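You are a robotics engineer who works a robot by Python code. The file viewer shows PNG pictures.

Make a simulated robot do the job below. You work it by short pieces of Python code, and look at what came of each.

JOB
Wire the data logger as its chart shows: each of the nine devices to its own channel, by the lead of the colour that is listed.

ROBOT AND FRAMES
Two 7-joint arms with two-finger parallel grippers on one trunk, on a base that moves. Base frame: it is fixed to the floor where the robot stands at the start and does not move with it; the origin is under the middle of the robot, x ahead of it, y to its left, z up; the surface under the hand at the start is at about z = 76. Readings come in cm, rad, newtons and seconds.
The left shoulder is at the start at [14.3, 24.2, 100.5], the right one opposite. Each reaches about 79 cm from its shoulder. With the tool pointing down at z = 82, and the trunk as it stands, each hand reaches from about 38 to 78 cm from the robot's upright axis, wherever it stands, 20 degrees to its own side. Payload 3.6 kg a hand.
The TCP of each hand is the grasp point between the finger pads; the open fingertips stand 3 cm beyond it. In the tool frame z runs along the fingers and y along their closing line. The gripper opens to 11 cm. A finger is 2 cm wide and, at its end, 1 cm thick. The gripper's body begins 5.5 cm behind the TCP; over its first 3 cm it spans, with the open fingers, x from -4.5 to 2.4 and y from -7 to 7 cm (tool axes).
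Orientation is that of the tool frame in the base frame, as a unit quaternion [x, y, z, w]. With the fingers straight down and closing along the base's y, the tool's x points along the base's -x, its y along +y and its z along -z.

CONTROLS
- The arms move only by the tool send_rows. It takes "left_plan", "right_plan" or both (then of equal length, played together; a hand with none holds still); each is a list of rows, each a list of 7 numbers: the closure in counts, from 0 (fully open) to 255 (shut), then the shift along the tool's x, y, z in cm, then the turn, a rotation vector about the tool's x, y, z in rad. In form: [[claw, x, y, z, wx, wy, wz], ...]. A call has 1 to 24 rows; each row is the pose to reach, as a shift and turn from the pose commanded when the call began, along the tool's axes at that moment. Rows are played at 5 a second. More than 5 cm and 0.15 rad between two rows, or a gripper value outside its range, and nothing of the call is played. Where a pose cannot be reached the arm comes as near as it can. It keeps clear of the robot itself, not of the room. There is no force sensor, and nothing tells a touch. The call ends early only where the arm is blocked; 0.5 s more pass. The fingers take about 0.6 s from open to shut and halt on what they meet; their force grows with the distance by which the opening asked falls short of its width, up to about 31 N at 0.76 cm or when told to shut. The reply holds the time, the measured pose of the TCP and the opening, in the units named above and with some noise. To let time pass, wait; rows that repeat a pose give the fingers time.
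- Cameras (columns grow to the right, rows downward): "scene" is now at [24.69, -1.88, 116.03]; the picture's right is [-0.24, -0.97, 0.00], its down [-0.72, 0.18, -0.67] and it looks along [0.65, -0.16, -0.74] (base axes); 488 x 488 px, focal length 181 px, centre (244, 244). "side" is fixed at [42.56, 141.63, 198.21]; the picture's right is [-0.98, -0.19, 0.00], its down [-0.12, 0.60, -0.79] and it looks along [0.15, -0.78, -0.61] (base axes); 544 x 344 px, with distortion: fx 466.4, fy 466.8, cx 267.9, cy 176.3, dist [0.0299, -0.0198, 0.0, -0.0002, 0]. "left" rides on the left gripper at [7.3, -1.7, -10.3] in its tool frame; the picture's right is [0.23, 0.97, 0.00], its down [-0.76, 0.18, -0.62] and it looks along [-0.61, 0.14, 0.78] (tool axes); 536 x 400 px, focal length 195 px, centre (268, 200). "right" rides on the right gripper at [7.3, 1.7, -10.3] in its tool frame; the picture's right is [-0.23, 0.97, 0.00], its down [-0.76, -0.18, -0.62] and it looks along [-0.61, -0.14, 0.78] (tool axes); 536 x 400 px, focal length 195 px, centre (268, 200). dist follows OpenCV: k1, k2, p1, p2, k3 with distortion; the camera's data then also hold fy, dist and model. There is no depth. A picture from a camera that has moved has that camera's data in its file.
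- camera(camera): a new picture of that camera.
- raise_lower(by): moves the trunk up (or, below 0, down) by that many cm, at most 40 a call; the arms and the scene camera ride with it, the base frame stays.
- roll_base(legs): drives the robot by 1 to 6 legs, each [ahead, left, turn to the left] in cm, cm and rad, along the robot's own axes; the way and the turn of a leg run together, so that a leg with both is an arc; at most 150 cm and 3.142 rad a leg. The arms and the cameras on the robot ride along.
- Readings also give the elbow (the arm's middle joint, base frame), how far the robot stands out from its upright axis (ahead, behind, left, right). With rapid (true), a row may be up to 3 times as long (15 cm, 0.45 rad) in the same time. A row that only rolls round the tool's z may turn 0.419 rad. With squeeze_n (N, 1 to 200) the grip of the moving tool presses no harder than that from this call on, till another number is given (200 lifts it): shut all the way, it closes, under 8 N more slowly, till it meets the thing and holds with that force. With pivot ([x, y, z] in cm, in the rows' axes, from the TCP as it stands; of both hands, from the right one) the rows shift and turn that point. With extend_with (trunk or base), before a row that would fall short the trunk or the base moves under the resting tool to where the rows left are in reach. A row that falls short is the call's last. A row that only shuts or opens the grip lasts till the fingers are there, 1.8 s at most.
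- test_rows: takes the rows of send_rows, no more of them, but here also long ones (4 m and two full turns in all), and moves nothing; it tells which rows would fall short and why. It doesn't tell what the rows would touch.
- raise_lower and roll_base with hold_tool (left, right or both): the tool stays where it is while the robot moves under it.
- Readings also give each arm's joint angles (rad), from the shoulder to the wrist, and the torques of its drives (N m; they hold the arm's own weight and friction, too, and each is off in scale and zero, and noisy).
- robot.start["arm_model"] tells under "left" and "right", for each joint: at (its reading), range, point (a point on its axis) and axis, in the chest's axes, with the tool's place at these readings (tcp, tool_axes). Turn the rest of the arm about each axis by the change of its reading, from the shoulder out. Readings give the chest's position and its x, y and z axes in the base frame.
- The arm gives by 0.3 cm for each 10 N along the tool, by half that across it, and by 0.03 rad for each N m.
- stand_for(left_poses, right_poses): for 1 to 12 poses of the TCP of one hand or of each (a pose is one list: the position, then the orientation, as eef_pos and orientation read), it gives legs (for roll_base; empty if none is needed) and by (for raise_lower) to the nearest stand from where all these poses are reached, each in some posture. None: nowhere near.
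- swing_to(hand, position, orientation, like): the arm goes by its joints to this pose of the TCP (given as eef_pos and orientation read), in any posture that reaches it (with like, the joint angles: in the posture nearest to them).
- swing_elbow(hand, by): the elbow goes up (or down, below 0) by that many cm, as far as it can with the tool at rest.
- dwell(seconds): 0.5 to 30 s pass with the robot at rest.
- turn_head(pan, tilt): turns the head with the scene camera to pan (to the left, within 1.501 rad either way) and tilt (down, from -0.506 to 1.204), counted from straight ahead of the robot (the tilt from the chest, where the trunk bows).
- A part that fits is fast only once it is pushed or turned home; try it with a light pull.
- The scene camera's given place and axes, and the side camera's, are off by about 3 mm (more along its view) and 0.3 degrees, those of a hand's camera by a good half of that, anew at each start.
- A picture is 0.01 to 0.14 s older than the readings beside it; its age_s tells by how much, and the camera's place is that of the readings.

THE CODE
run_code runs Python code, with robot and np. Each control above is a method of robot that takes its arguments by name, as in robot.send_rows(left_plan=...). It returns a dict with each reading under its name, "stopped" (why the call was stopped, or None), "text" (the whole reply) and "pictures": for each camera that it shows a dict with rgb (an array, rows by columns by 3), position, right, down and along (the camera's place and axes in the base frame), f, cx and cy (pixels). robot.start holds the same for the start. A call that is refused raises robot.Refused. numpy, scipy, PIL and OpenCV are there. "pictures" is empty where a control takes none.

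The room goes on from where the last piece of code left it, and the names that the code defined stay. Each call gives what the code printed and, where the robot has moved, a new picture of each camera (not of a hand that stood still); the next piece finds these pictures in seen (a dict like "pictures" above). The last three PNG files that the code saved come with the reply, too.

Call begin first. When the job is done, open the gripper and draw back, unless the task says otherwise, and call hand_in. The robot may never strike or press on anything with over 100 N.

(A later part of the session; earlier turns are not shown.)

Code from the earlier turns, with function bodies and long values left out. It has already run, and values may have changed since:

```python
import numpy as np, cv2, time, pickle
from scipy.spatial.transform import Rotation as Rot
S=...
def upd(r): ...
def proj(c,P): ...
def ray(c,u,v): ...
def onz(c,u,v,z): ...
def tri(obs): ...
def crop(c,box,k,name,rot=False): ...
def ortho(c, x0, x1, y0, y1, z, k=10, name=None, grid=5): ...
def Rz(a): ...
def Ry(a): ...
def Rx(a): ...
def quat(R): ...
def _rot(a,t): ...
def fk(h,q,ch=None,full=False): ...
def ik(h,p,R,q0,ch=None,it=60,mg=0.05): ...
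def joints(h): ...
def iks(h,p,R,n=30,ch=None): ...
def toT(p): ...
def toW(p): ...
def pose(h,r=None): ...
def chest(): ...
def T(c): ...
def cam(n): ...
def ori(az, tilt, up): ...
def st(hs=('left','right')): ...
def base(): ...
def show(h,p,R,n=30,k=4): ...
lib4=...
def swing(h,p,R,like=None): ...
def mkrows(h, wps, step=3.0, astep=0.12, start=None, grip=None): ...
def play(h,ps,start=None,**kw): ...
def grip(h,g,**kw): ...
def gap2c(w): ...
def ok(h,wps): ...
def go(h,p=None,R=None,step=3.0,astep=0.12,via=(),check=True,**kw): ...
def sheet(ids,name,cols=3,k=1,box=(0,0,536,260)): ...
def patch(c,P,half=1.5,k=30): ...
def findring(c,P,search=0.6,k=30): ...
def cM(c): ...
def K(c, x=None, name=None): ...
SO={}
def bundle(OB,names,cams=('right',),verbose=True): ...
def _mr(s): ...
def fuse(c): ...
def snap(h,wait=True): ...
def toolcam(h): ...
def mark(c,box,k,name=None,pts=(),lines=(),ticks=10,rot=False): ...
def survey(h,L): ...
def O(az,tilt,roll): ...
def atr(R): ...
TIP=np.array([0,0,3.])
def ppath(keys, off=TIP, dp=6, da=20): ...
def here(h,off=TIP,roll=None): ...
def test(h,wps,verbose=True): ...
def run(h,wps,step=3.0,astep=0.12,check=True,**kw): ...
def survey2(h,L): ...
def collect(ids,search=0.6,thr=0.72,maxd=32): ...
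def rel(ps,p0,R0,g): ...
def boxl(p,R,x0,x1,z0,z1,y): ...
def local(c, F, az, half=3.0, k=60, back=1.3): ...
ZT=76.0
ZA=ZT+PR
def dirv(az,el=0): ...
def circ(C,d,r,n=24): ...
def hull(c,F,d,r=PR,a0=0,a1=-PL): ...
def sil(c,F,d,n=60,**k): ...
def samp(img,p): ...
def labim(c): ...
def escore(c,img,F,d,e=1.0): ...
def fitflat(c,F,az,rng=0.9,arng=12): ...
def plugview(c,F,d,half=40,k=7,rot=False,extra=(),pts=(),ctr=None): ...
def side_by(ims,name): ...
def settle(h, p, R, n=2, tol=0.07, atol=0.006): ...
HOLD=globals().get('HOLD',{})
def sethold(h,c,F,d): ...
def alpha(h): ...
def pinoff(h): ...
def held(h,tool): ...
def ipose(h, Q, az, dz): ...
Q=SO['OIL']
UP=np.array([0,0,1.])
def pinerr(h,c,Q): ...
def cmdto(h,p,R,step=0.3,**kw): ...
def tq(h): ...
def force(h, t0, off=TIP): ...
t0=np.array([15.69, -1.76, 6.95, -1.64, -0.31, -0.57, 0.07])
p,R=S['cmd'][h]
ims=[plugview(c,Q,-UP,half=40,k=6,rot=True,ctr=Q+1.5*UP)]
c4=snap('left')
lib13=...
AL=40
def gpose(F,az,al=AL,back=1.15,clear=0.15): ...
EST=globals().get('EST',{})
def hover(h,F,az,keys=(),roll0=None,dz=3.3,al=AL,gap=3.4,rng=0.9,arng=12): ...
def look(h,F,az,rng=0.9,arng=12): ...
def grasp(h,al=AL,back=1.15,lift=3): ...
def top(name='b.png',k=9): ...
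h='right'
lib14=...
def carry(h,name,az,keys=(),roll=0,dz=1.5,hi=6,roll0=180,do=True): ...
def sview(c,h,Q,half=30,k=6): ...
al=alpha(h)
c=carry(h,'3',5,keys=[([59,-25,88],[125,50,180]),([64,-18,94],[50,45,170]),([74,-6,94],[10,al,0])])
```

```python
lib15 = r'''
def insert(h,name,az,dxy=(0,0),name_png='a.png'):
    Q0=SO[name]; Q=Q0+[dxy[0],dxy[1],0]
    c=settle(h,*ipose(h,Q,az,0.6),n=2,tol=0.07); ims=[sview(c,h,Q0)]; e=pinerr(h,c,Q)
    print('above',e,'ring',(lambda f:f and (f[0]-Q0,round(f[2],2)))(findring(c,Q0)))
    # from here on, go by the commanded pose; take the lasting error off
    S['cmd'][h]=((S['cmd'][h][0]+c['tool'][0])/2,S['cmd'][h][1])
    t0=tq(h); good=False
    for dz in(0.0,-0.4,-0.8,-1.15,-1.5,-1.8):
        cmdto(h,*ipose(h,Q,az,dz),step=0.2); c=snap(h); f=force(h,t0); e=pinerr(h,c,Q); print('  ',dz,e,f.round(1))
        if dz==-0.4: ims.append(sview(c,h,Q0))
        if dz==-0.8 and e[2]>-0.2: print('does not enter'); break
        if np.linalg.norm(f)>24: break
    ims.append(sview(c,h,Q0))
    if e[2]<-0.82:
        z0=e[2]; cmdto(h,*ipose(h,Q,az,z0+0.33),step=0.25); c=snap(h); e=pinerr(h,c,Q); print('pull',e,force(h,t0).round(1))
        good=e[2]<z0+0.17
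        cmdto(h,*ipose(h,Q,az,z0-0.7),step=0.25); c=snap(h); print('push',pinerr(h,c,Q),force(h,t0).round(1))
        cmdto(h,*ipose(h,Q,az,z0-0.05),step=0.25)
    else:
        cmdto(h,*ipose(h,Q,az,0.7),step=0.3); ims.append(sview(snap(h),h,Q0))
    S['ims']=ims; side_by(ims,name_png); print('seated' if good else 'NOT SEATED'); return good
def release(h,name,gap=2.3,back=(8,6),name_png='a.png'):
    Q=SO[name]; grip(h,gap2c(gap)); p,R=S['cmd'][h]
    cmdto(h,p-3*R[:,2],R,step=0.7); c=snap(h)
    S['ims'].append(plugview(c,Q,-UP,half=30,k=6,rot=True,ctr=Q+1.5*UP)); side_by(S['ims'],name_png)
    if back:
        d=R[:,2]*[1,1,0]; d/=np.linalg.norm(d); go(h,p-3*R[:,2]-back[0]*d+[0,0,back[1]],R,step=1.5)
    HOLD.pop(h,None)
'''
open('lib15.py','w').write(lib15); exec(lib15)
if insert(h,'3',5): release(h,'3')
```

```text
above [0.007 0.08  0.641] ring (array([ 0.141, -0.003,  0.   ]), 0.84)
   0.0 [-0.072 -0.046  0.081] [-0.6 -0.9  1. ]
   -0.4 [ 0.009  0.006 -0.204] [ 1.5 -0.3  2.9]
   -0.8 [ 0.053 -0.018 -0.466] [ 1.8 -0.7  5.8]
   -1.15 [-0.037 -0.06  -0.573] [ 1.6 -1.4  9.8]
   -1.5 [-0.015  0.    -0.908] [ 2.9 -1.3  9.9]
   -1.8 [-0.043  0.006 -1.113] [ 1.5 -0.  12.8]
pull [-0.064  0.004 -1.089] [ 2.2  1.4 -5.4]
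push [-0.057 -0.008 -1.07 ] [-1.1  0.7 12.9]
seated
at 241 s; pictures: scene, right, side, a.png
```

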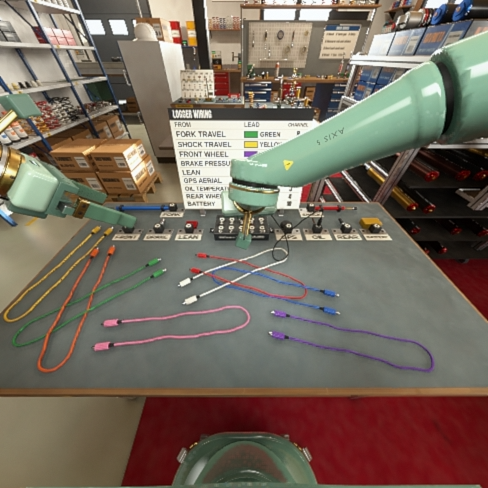

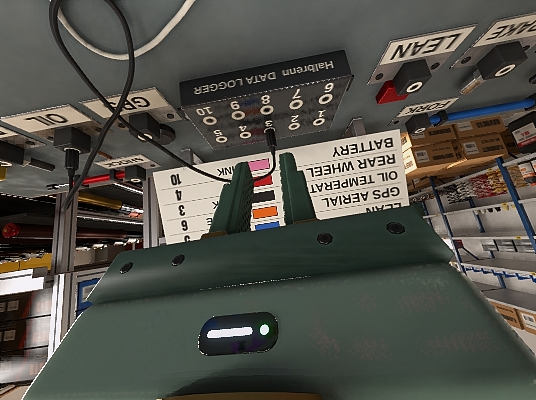

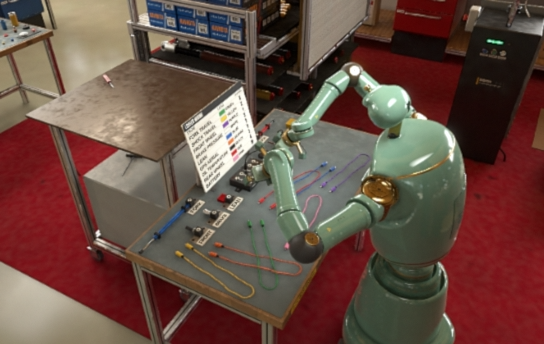

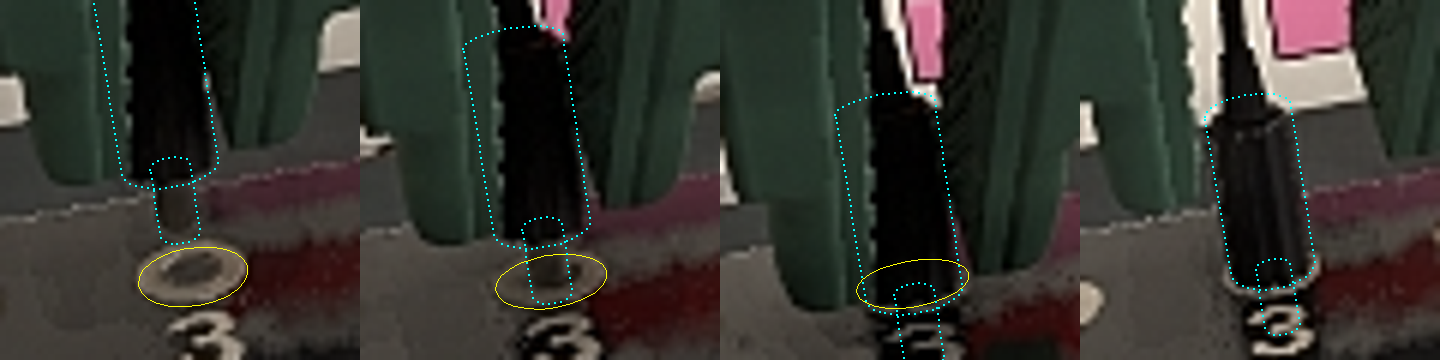

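```python
lib15=lib15.replace("for dz in(0.0,-0.4,-0.8,-1.15,-1.5,-1.8):","zp=9\n    for dz in(0.0,-0.4,-0.8,-1.2,-1.6,-1.9,-2.15):").replace("if np.linalg.norm(f)>24: break","if np.linalg.norm(f)>24 or (dz<-1.7 and e[2]>zp-0.08 and f[2]>13): break\n        zp=e[2]")
open('lib15.py','w').write(lib15); exec(lib15)
run(h,ppath([here(h,roll=0),([64,-3,98],[5,40,0]),([64,-10,104],[20,40,180]),([72,-15,100],[20,45,180])])); c=snap(h); crop(c,(130,0,430,230),3,'a.png')
run(h,ppath([here(h,roll=180),([62,-34,100],[30,45,180])])); c=T(cam('scene')); crop(c,(200,170,400,290),6,'b.png'); crop(T(cam('side')),(220,100,340,200),7,'c.png')
```

```text
at 252 s; pictures: scene, right, side, a.png, b.png, c.png
```

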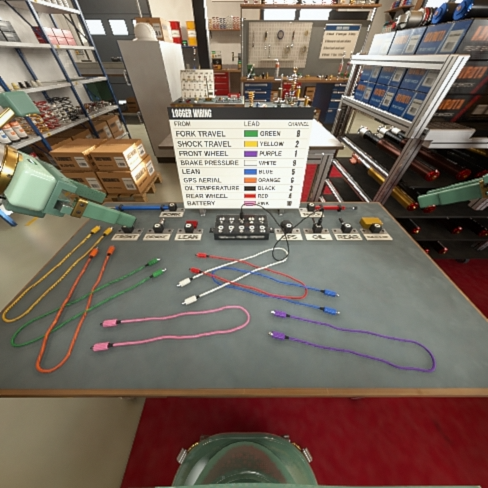

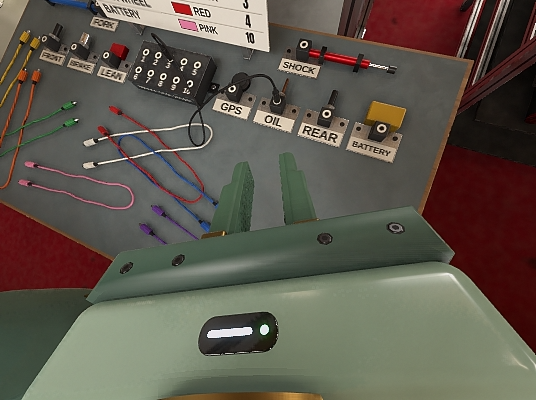

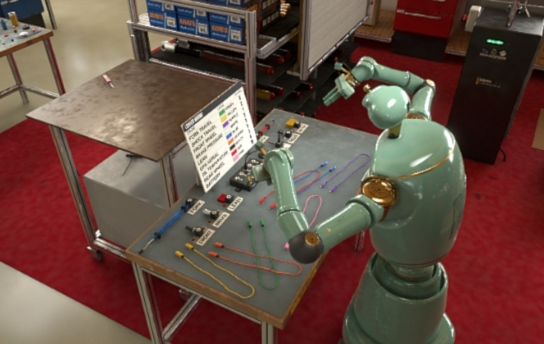

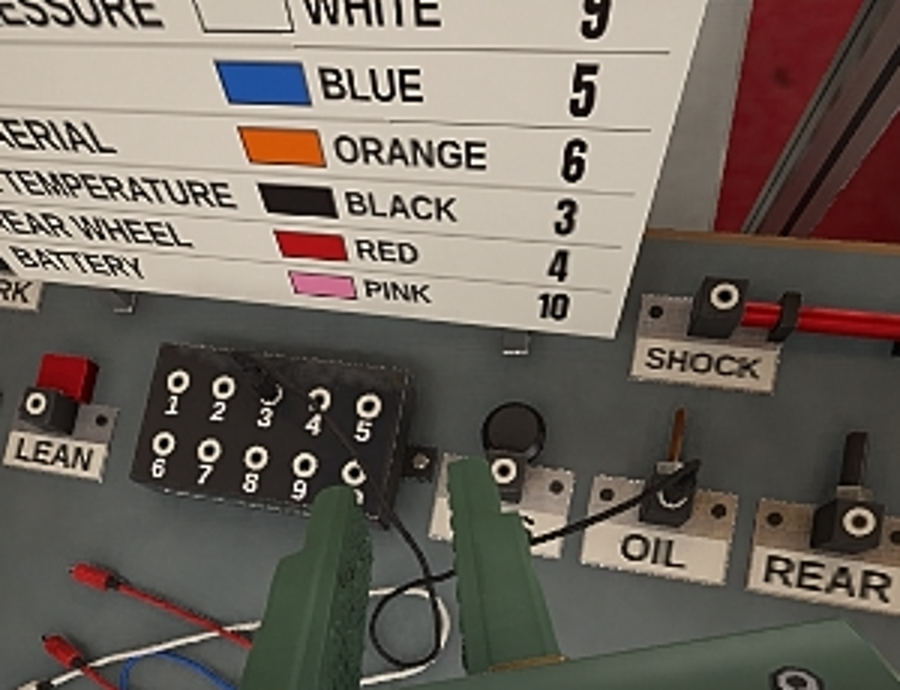

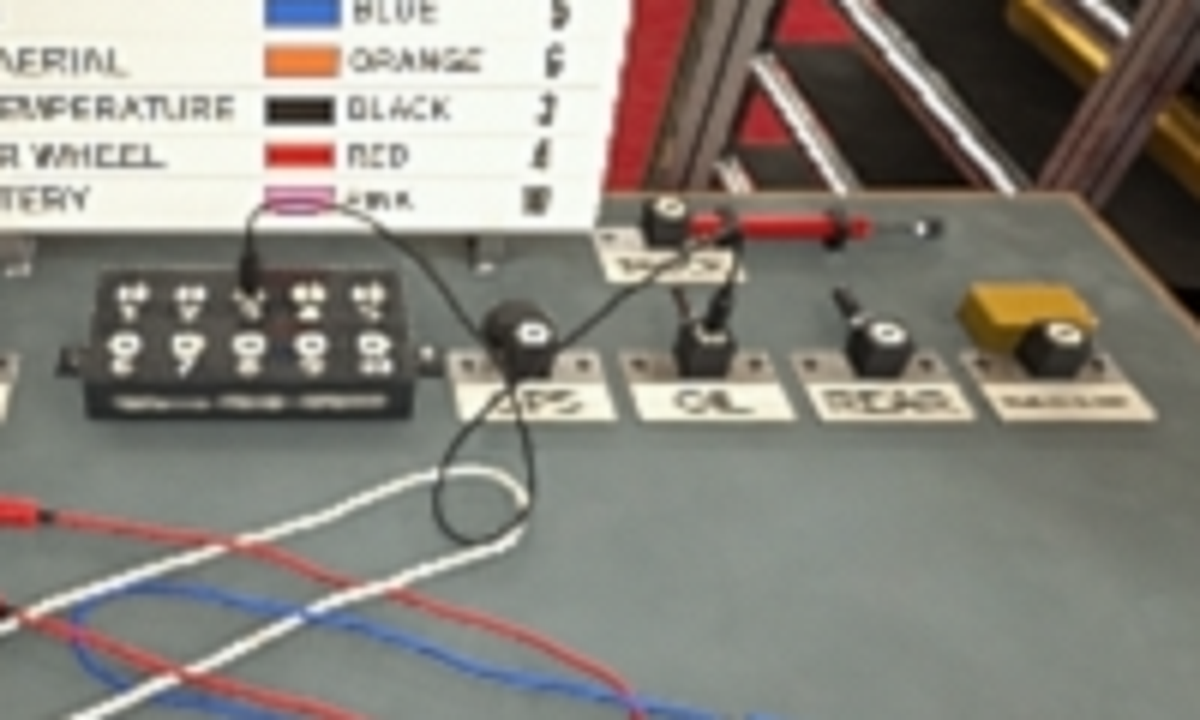

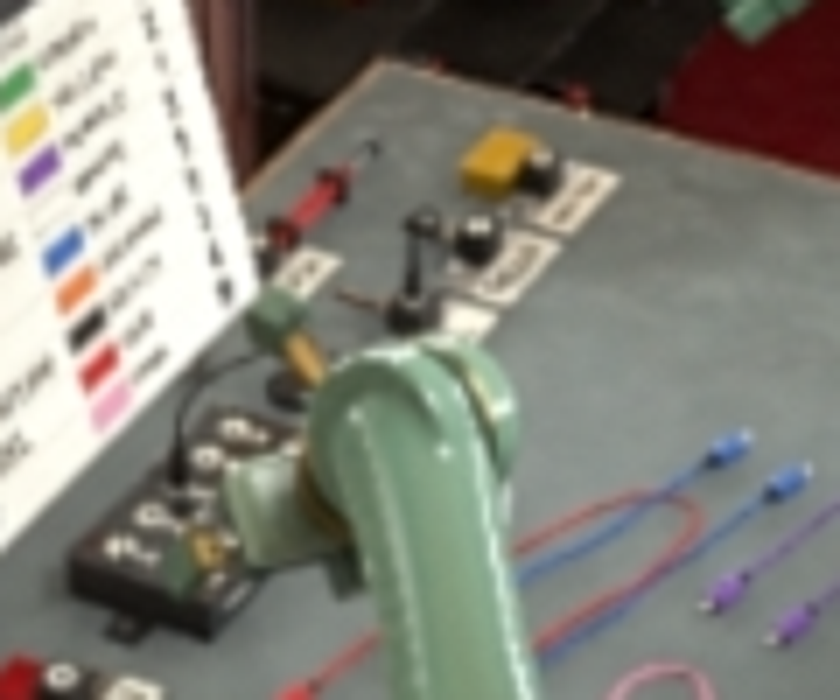

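```python
cs=c; cr=K(S['pics'][-1])
run(h,ppath([here(h,roll=180),([66,-20,92],[70,40,180]),([68,-17,88],[75,35,180])])); c5=snap(h)
mark(c5,(150,20,430,230),4,'a.png',ticks=20)
side_by([ortho(x,60,90,-30,5,76.5,k=20,grid=2) for x in (cr,c5)],'b.png')
```

```text
at 254 s; pictures: scene, right, side, a.png, b.png
```

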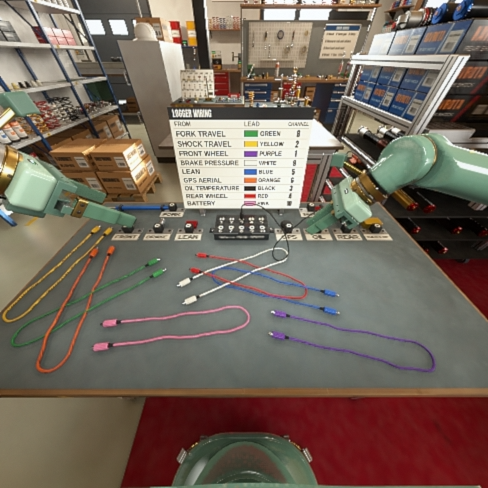

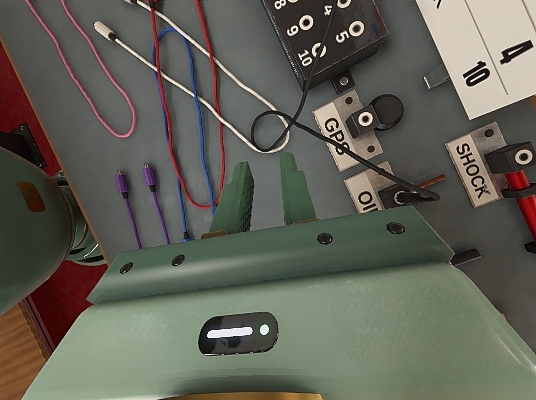

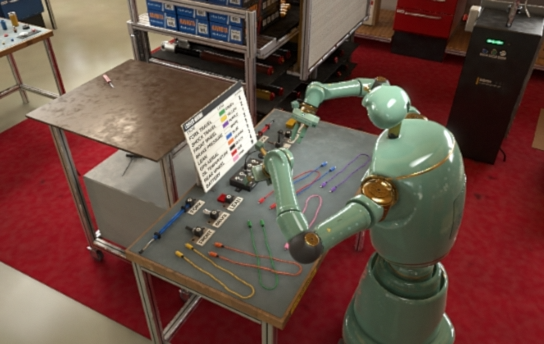

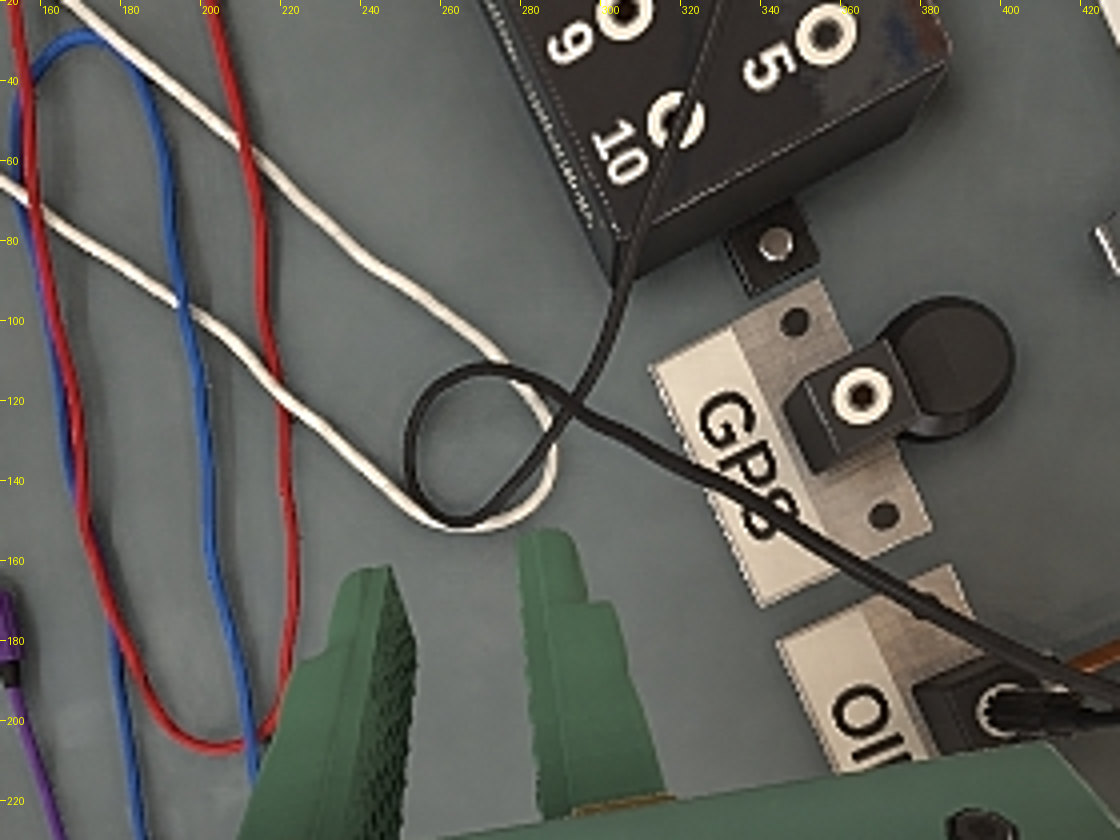

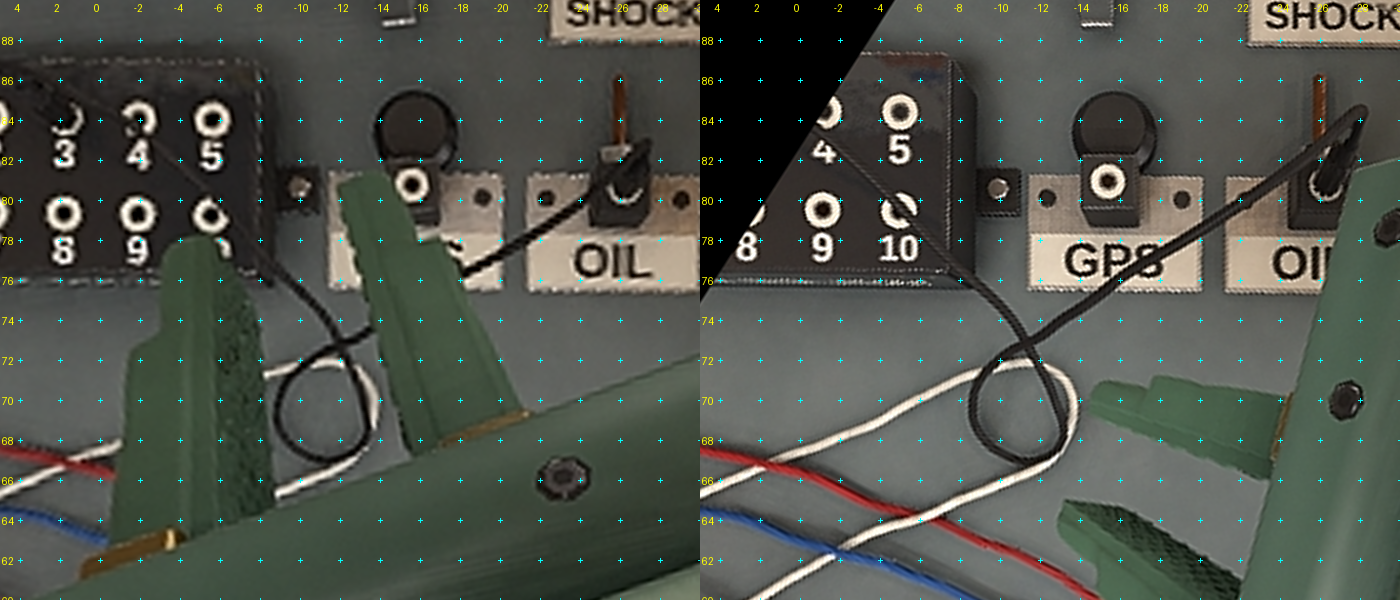

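```python
sd=T(cam('side')); cs=T(cam('scene'))
for a,b in(((171,104),(181,124)),((314,104),(241,81)),((183,208),(206,192)),((300,208),(257,141))): print(tri([(cs,*a),(sd,*b)]))
run('right',ppath([here('right',roll=180),([62,-34,100],[30,45,180])]))
h='left'
c=hover(h,[82.2,47],0,keys=[([70,42,92],[-10,45,180])],roll0=180,gap=3.0)
```

```text
(array([ 97.21 ,  19.985, 109.151]), [array([-0.3,  1.3]), array([-0. , -0.9])])
(array([ 94.482, -19.721, 109.592]), [array([-0.6,  0.9]), array([ 0.1, -0.5])])
(array([88.157, 21.293, 80.721]), [array([ 0. , -0.2]), array([0.1, 0.1])])
(array([ 88.092, -21.083,  80.303]), [array([-0.2,  0.4]), array([-0.1, -0.3])])
plug [81.235 45.873 76.65 ] az -11.9 score 5.10
left p [78.71 46.87 82.22] z [ 0.769 -0.003 -0.64 ] x [0.64  0.    0.769] gap 3.08 elb [ 36.  52. 100.] q [ 1.63  1.22 -1.51  1.48 -2.22  0.65  0.37]
at 261 s; pictures: scene, right, left, side, a.png
```

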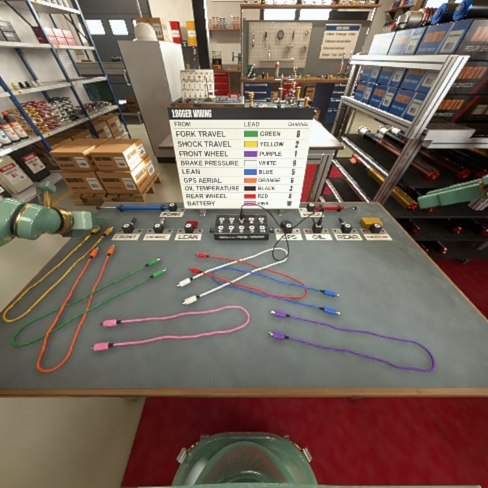

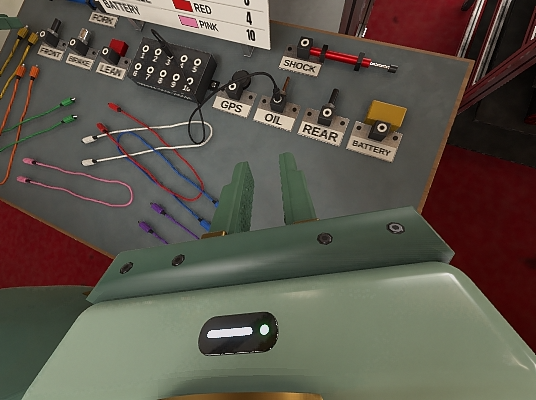

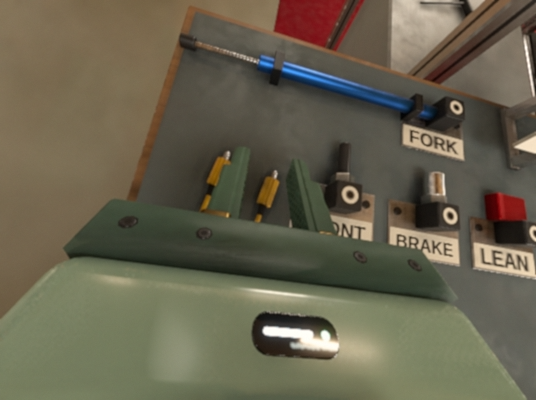

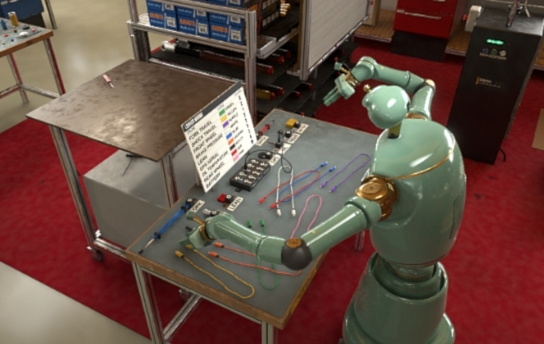

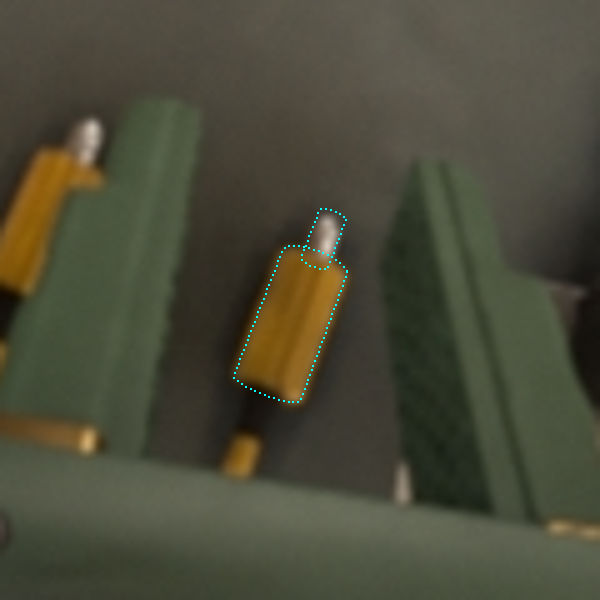

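```python
grip(h,gap2c(2.4))
p,R=gpose(*EST[h]); go(h,p+[0,0,2.5],R,step=1)
grasp(h)
al=alpha(h)
c=carry(h,'2',-10,keys=[([78,44,88],[-12,50,180]),([74,30,94],[-12,45,270]),([76,12,93],[-10,al,360])],roll=360)
sview(c,h,SO['2'],40).save('b.png')
```

```text
refit [ 0.041 -0.001  0.   ] -0.4 4.61
down [ 0.003 -0.046 -0.053] f [ 0.993 -0.188 -0.511]
gap 1.14
hold [0.573 0.    4.019] alpha 39.7
left p [80.53  3.87 85.28] z [ 0.628 -0.115 -0.77 ] x [-0.758  0.134 -0.638] gap 1.14 elb [ 53.  30. 106.] q [ 2.02  0.29 -1.86  1.43 -2.38  1.16 -2.26]
pin [-0.172 -0.098  1.488]
at 283 s; pictures: scene, left, side, a.png, b.png
```

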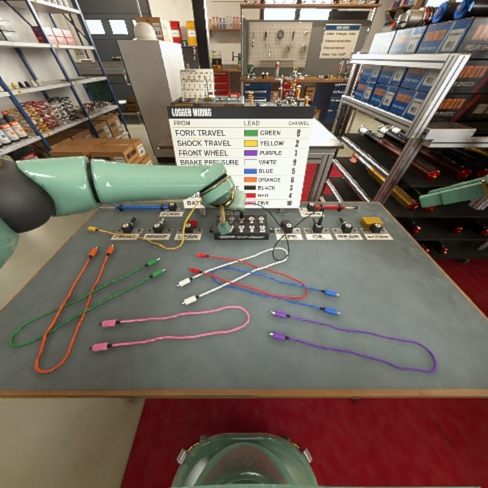

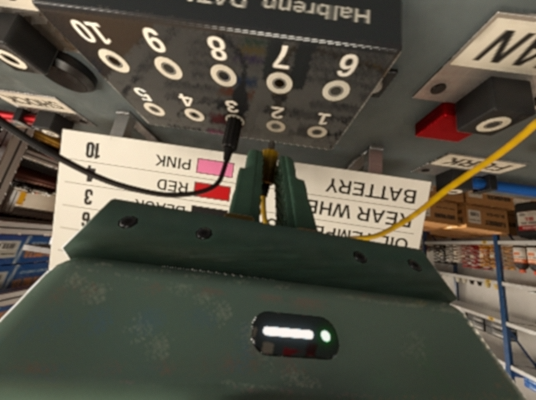

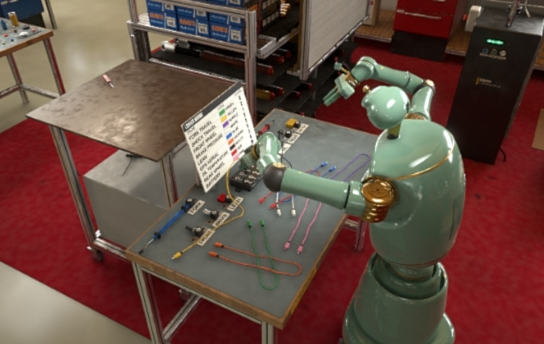

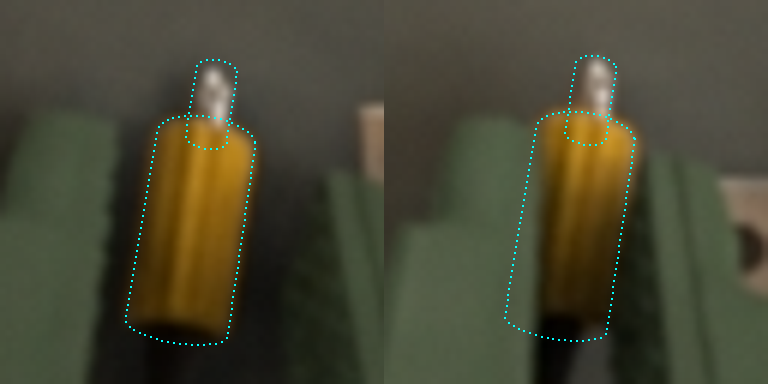

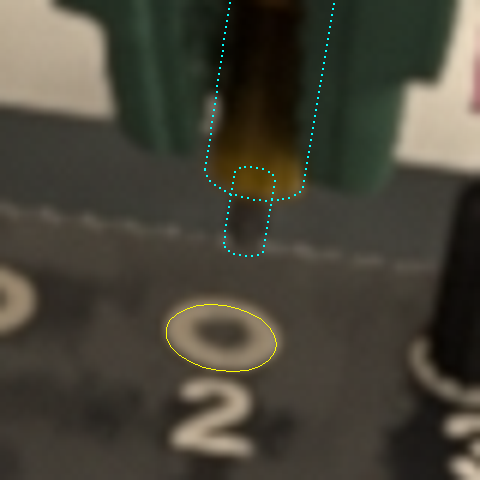

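```python
if insert(h,'2',-10):
    release(h,'2',gap=2.2)
    run(h,ppath([here(h,roll=360),([62,14,98],[-10,40,360]),([58,24,100],[0,40,180])])); top()
```

```text
above [-0.024 -0.01   0.606] ring (array([-0.098, -0.063,  0.   ]), 0.95)
   0.0 [ 0.023 -0.091  0.151] [-0.1 -0.   0.1]
   -0.4 [ 0.148 -0.068 -0.235] [-1.5  0.6  2.1]
   -0.8 [ 0.173 -0.008 -0.445] [-1.5  0.7  5.3]
   -1.2 [ 0.124  0.017 -0.495] [1.  0.1 7.9]
   -1.6 [ 0.125 -0.013 -0.979] [0.7 0.1 7.9]
   -1.9 [ 0.126 -0.075 -1.043] [-0.7  0.4 11.5]
time: 293.3
left_eef_pos: [81.7, -8.17, 82.72]
left_orientation: [0.213, 0.912, -0.08, 0.342]
left_finger_gap: 1.14
left_joint angles: [1.972, 0.286, -1.88, 1.414, -2.456, 1.117, -2.194]
left_joint torques: [6.66, -1.35, 1.12, 0.14, 0.89, 0.52, 0.17]
left_elbow: [62.78, 23.97, 103.97]
right_eef_pos: [50.78, -39.84, 102.14]
right_orientation: [0.917, 0.114, 0.38, -0.044]
right_finger_gap: 2.28
right_joint angles: [2.18, 1.543, -1.401, 2.15, -1.791, 1.374, -0.267]
right_joint torques: [6.97, -3.58, 6.18, -1.67, 0.15, -0.71, 0.02]
right_elbow: [12.24, -50.03, 104.26]
left joints allow a turn about the tool's z of: [1.222, -5.585]
trunk travel left (down, up): [-14.7, 61.6]
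robot x, y, heading: [12.15, 8.37, -0.291]
stands out: [74.4, 31.0, 37.6, 61.8]
chest position: [22.74, 4.63, 103.67]
chest axes: [[0.908, -0.273, -0.3177], [0.2879, 0.9577, 0.0001], [0.3042, -0.0915, 0.9482]]
head pan, tilt: [0.002, 0.801]
Traceback (most recent call last):
  File "code38", line 2, in <module>
    if insert(h,'2',-10):
       ~~~~~~^^^^^^^^^^^
RuntimeError: short: 1.02 cm 0.024 rad
at 293 s; pictures: scene, left, side
```

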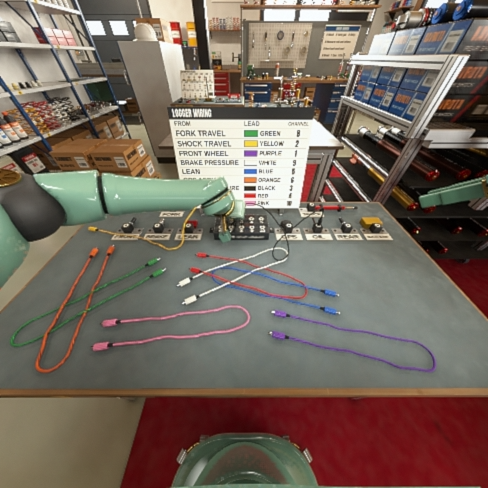

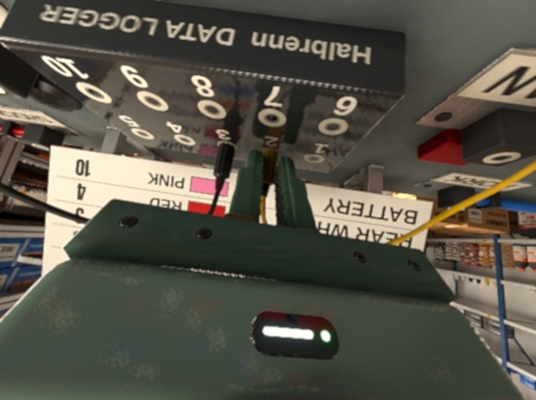

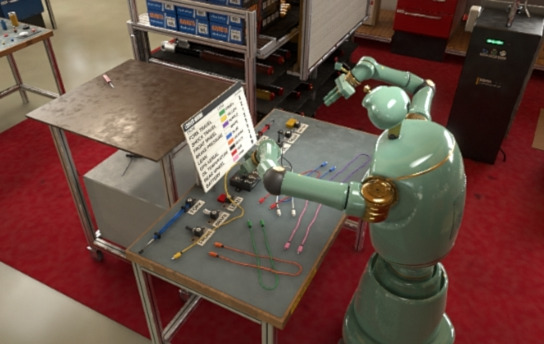

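```python
lib4=lib4.replace("e>1.0 or a>0.06","e>1.5 or a>0.06"); 
src=lib4[lib4.index('def play'):lib4.index('def go')]; open('lib4.py','w').write(lib4); exec(src)
Q=SO['2']; az=-10; c=snap(h); z0=pinerr(h,c,Q)[2]; print(z0); S['ims']=[sview(c,h,Q)]
for dz in(z0,z0+0.35,z0-0.7,z0-0.05):
    cmdto(h,*ipose(h,Q,az,dz),step=0.25); c=snap(h)
    if dz==z0: t0=tq(h)
    print(round(dz,2),pinerr(h,c,Q),force(h,t0).round(1))
release(h,'2',gap=2.2)
run(h,ppath([here(h,roll=360),([62,14,98],[-10,40,360]),([58,24,100],[0,40,180])])); top()
```

```text
-1.0384307859068969
-1.04 [ 0.12   0.038 -1.038] [0. 0. 0.]
-0.69 [ 0.115 -0.011 -0.852] [-1.7  0.5 -4.7]
-1.74 [ 0.04   0.038 -1.026] [-2.5  0.5 10.8]
-1.09 [ 0.143  0.04  -0.953] [-3.1  0.4  2.3]
at 314 s; pictures: scene, left, side, a.png, b.png
```

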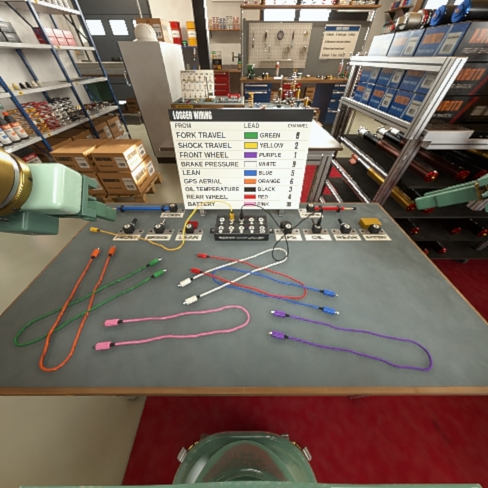

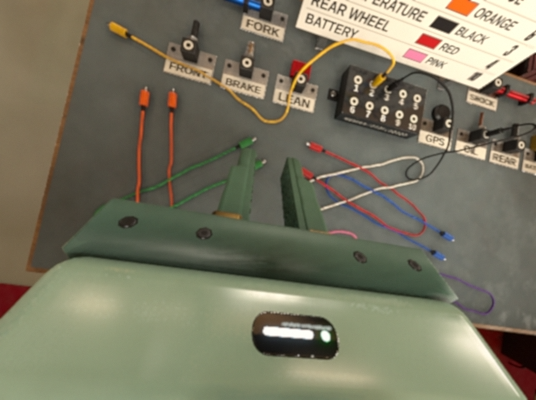

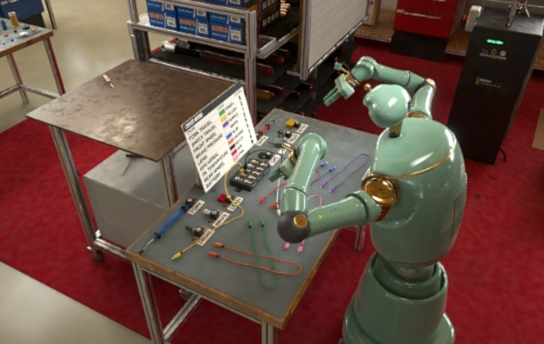

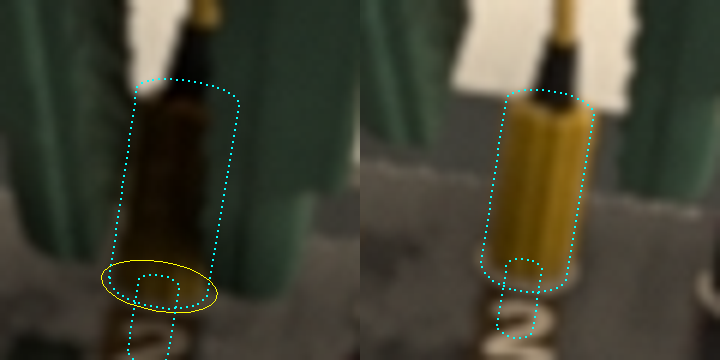

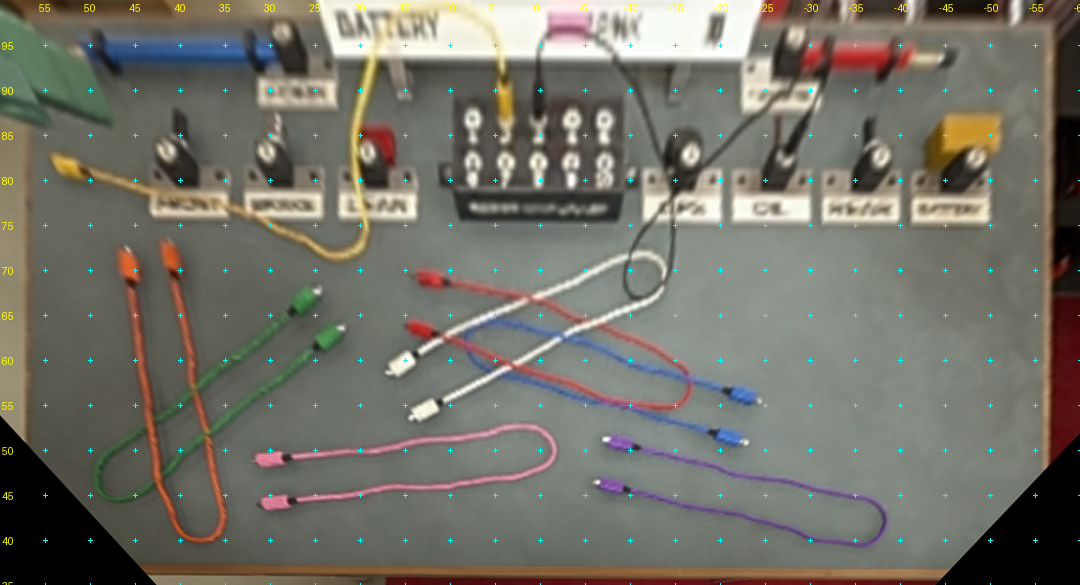

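```python
lib16 = r'''
def roll_to(y,x=9.3,**kw):
    (bx,by),hd=base(); d=Rz(-hd)@np.array([x-bx,y-by,0])
    r=upd(robot.roll_base(legs=[[float(d[0]),float(d[1]),float(np.radians(-hd)) if abs(hd)>1 else 0.]],**kw)); print('base',base()); return r
def trunk(z=101.4):
    dz=z-S['last']['chest position'][2]
    if abs(dz)>0.8: upd(robot.raise_lower(by=float(dz)))
    print('chest',chest()[0])
'''
open('lib16.py','w').write(lib16); exec(lib16)
run('left',ppath([here('left',roll=180),([56,30,102],[-10,40,180])]))
trunk(); roll_to(48)
h='right'
c=hover(h,[82,53.3],72,keys=[([72,38,96],[60,48,180])],roll0=180,gap=3.0)
```

```text
chest [ 21.62   -0.252 101.57 ]
base (array([ 8.936, 47.35 ]), np.float64(-0.12929716122846102))
plug [81.486 53.187 76.65 ] az 76.0 score 5.97
right p [81.03 49.88 82.51] z [ 0.238  0.732 -0.638] x [0.197 0.607 0.77 ] gap 3.08 elb [53. 16. 96.] q [ 1.75  0.3  -1.44  1.11 -1.49  0.92 -0.92]
at 326 s; pictures: scene, right, left, side, a.png
```

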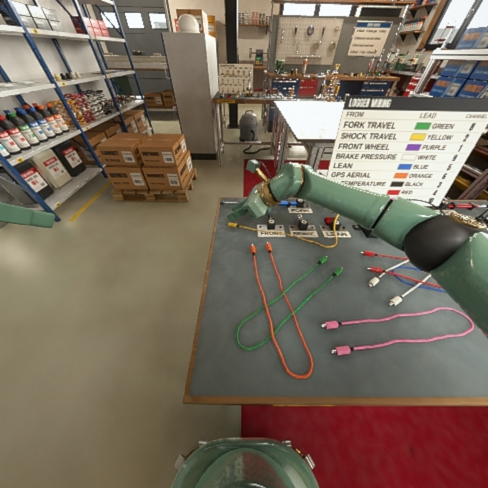

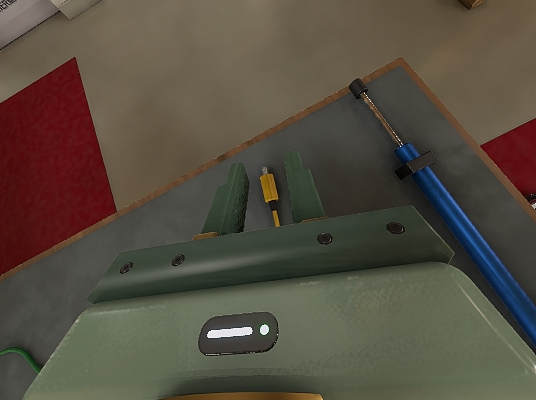

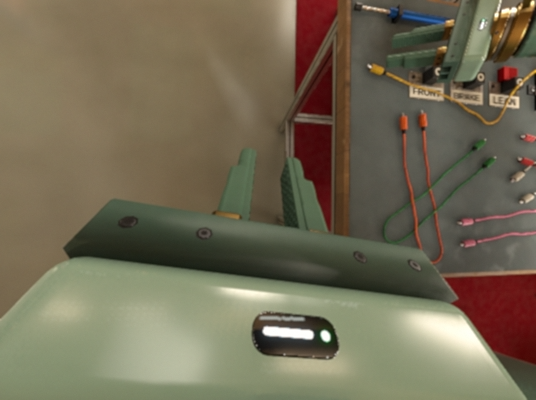

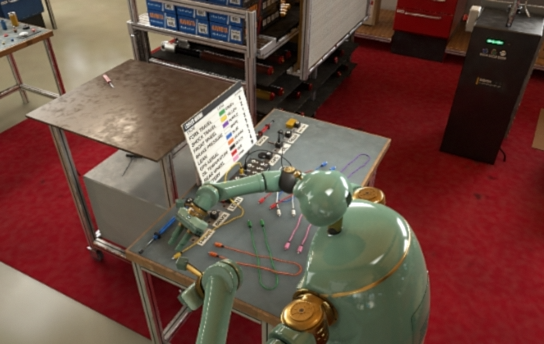

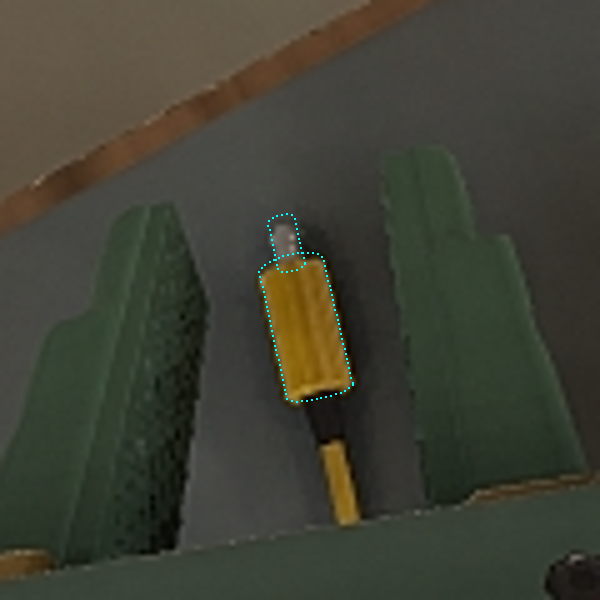

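```python
grasp(h)
w=ppath([here(h,roll=180),([80,48,92],[70,55,180]),([79,38,110],[55,75,180]),([80,28,118],[50,85,180])])
run(h,w,step=2); st([h])
```

```text
refit [-0.067 -0.137  0.   ] -0.6 5.22
down [-0.072  0.088  0.095] f [-0.357 -1.256  0.616]
gap 1.16
hold [0.446 0.    4.046] alpha 39.9
right p [ 77.93  25.61 118.44] z [ 0.641  0.763 -0.086] x [0.055 0.066 0.996] gap 1.16 elb [ 43.  -1. 103.] q [ 2.    0.94 -1.03  1.51 -1.34  0.85 -0.59]
at 340 s; pictures: scene, right, side, a.png
```

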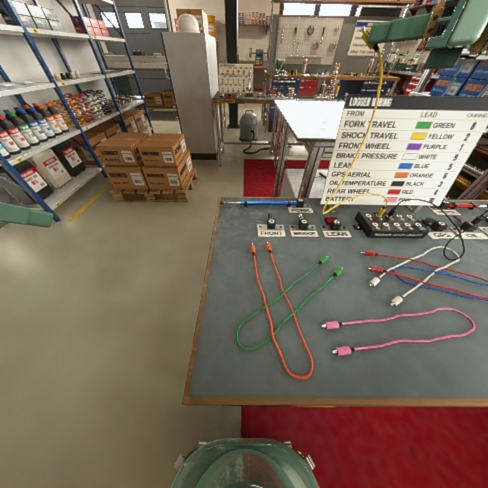

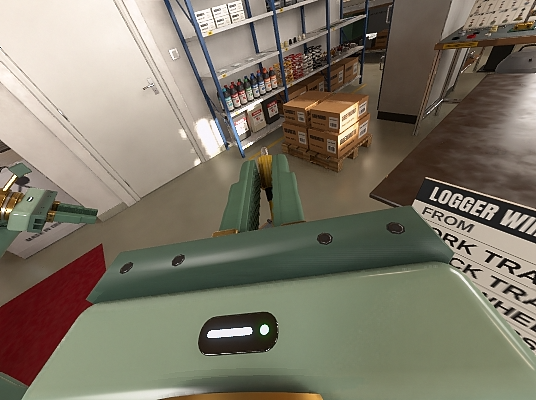

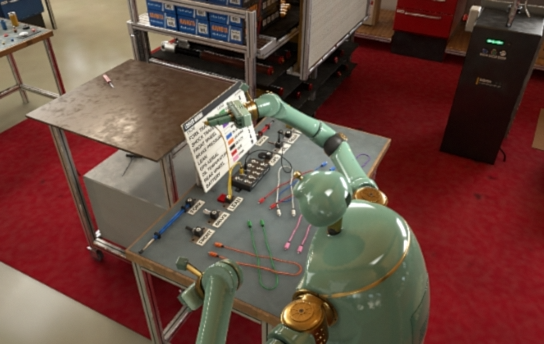

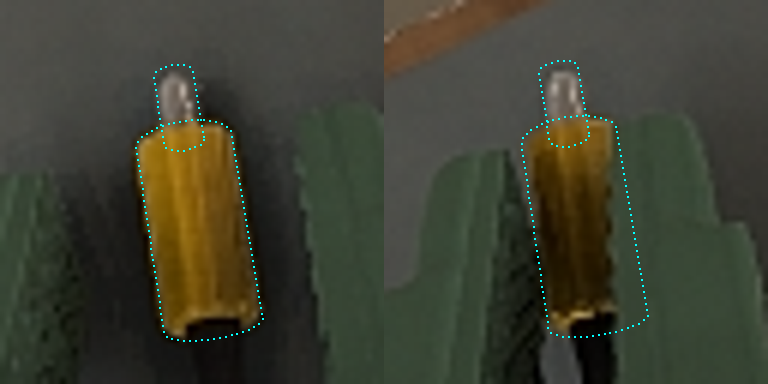

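```python
run(h,ppath([here(h,roll=180),([86,24,126],[40,90,180])]),step=2); st([h])
roll_to(24); c=T(cam('scene')); a=mark(c,(170,0,450,260),2.5,ticks=0)
roll_to(2); c=T(cam('scene')); b=mark(c,(130,0,410,260),2.5,ticks=0); side_by([a,b],'a.png'); st([h])
```

```text
right p [ 83.9   22.21 125.74] z [ 0.768  0.641 -0.006] x [0.004 0.005 1.   ] gap 1.16 elb [ 46.   3. 108.] q [ 2.17  0.77 -1.05  1.14 -1.44  0.87 -0.6 ]
base (array([ 9.32 , 23.875]), np.float64(-0.5876633973331202))
base (array([9.302, 2.397]), np.float64(-0.5876633973331202))
right p [ 83.71 -23.24 126.39] z [ 0.77   0.638 -0.006] x [0.004 0.004 1.   ] gap 1.16 elb [ 47. -41. 108.] q [ 2.18  0.72 -1.07  1.1  -1.46  0.87 -0.59]
at 347 s; pictures: scene, right, left, side, a.png
```

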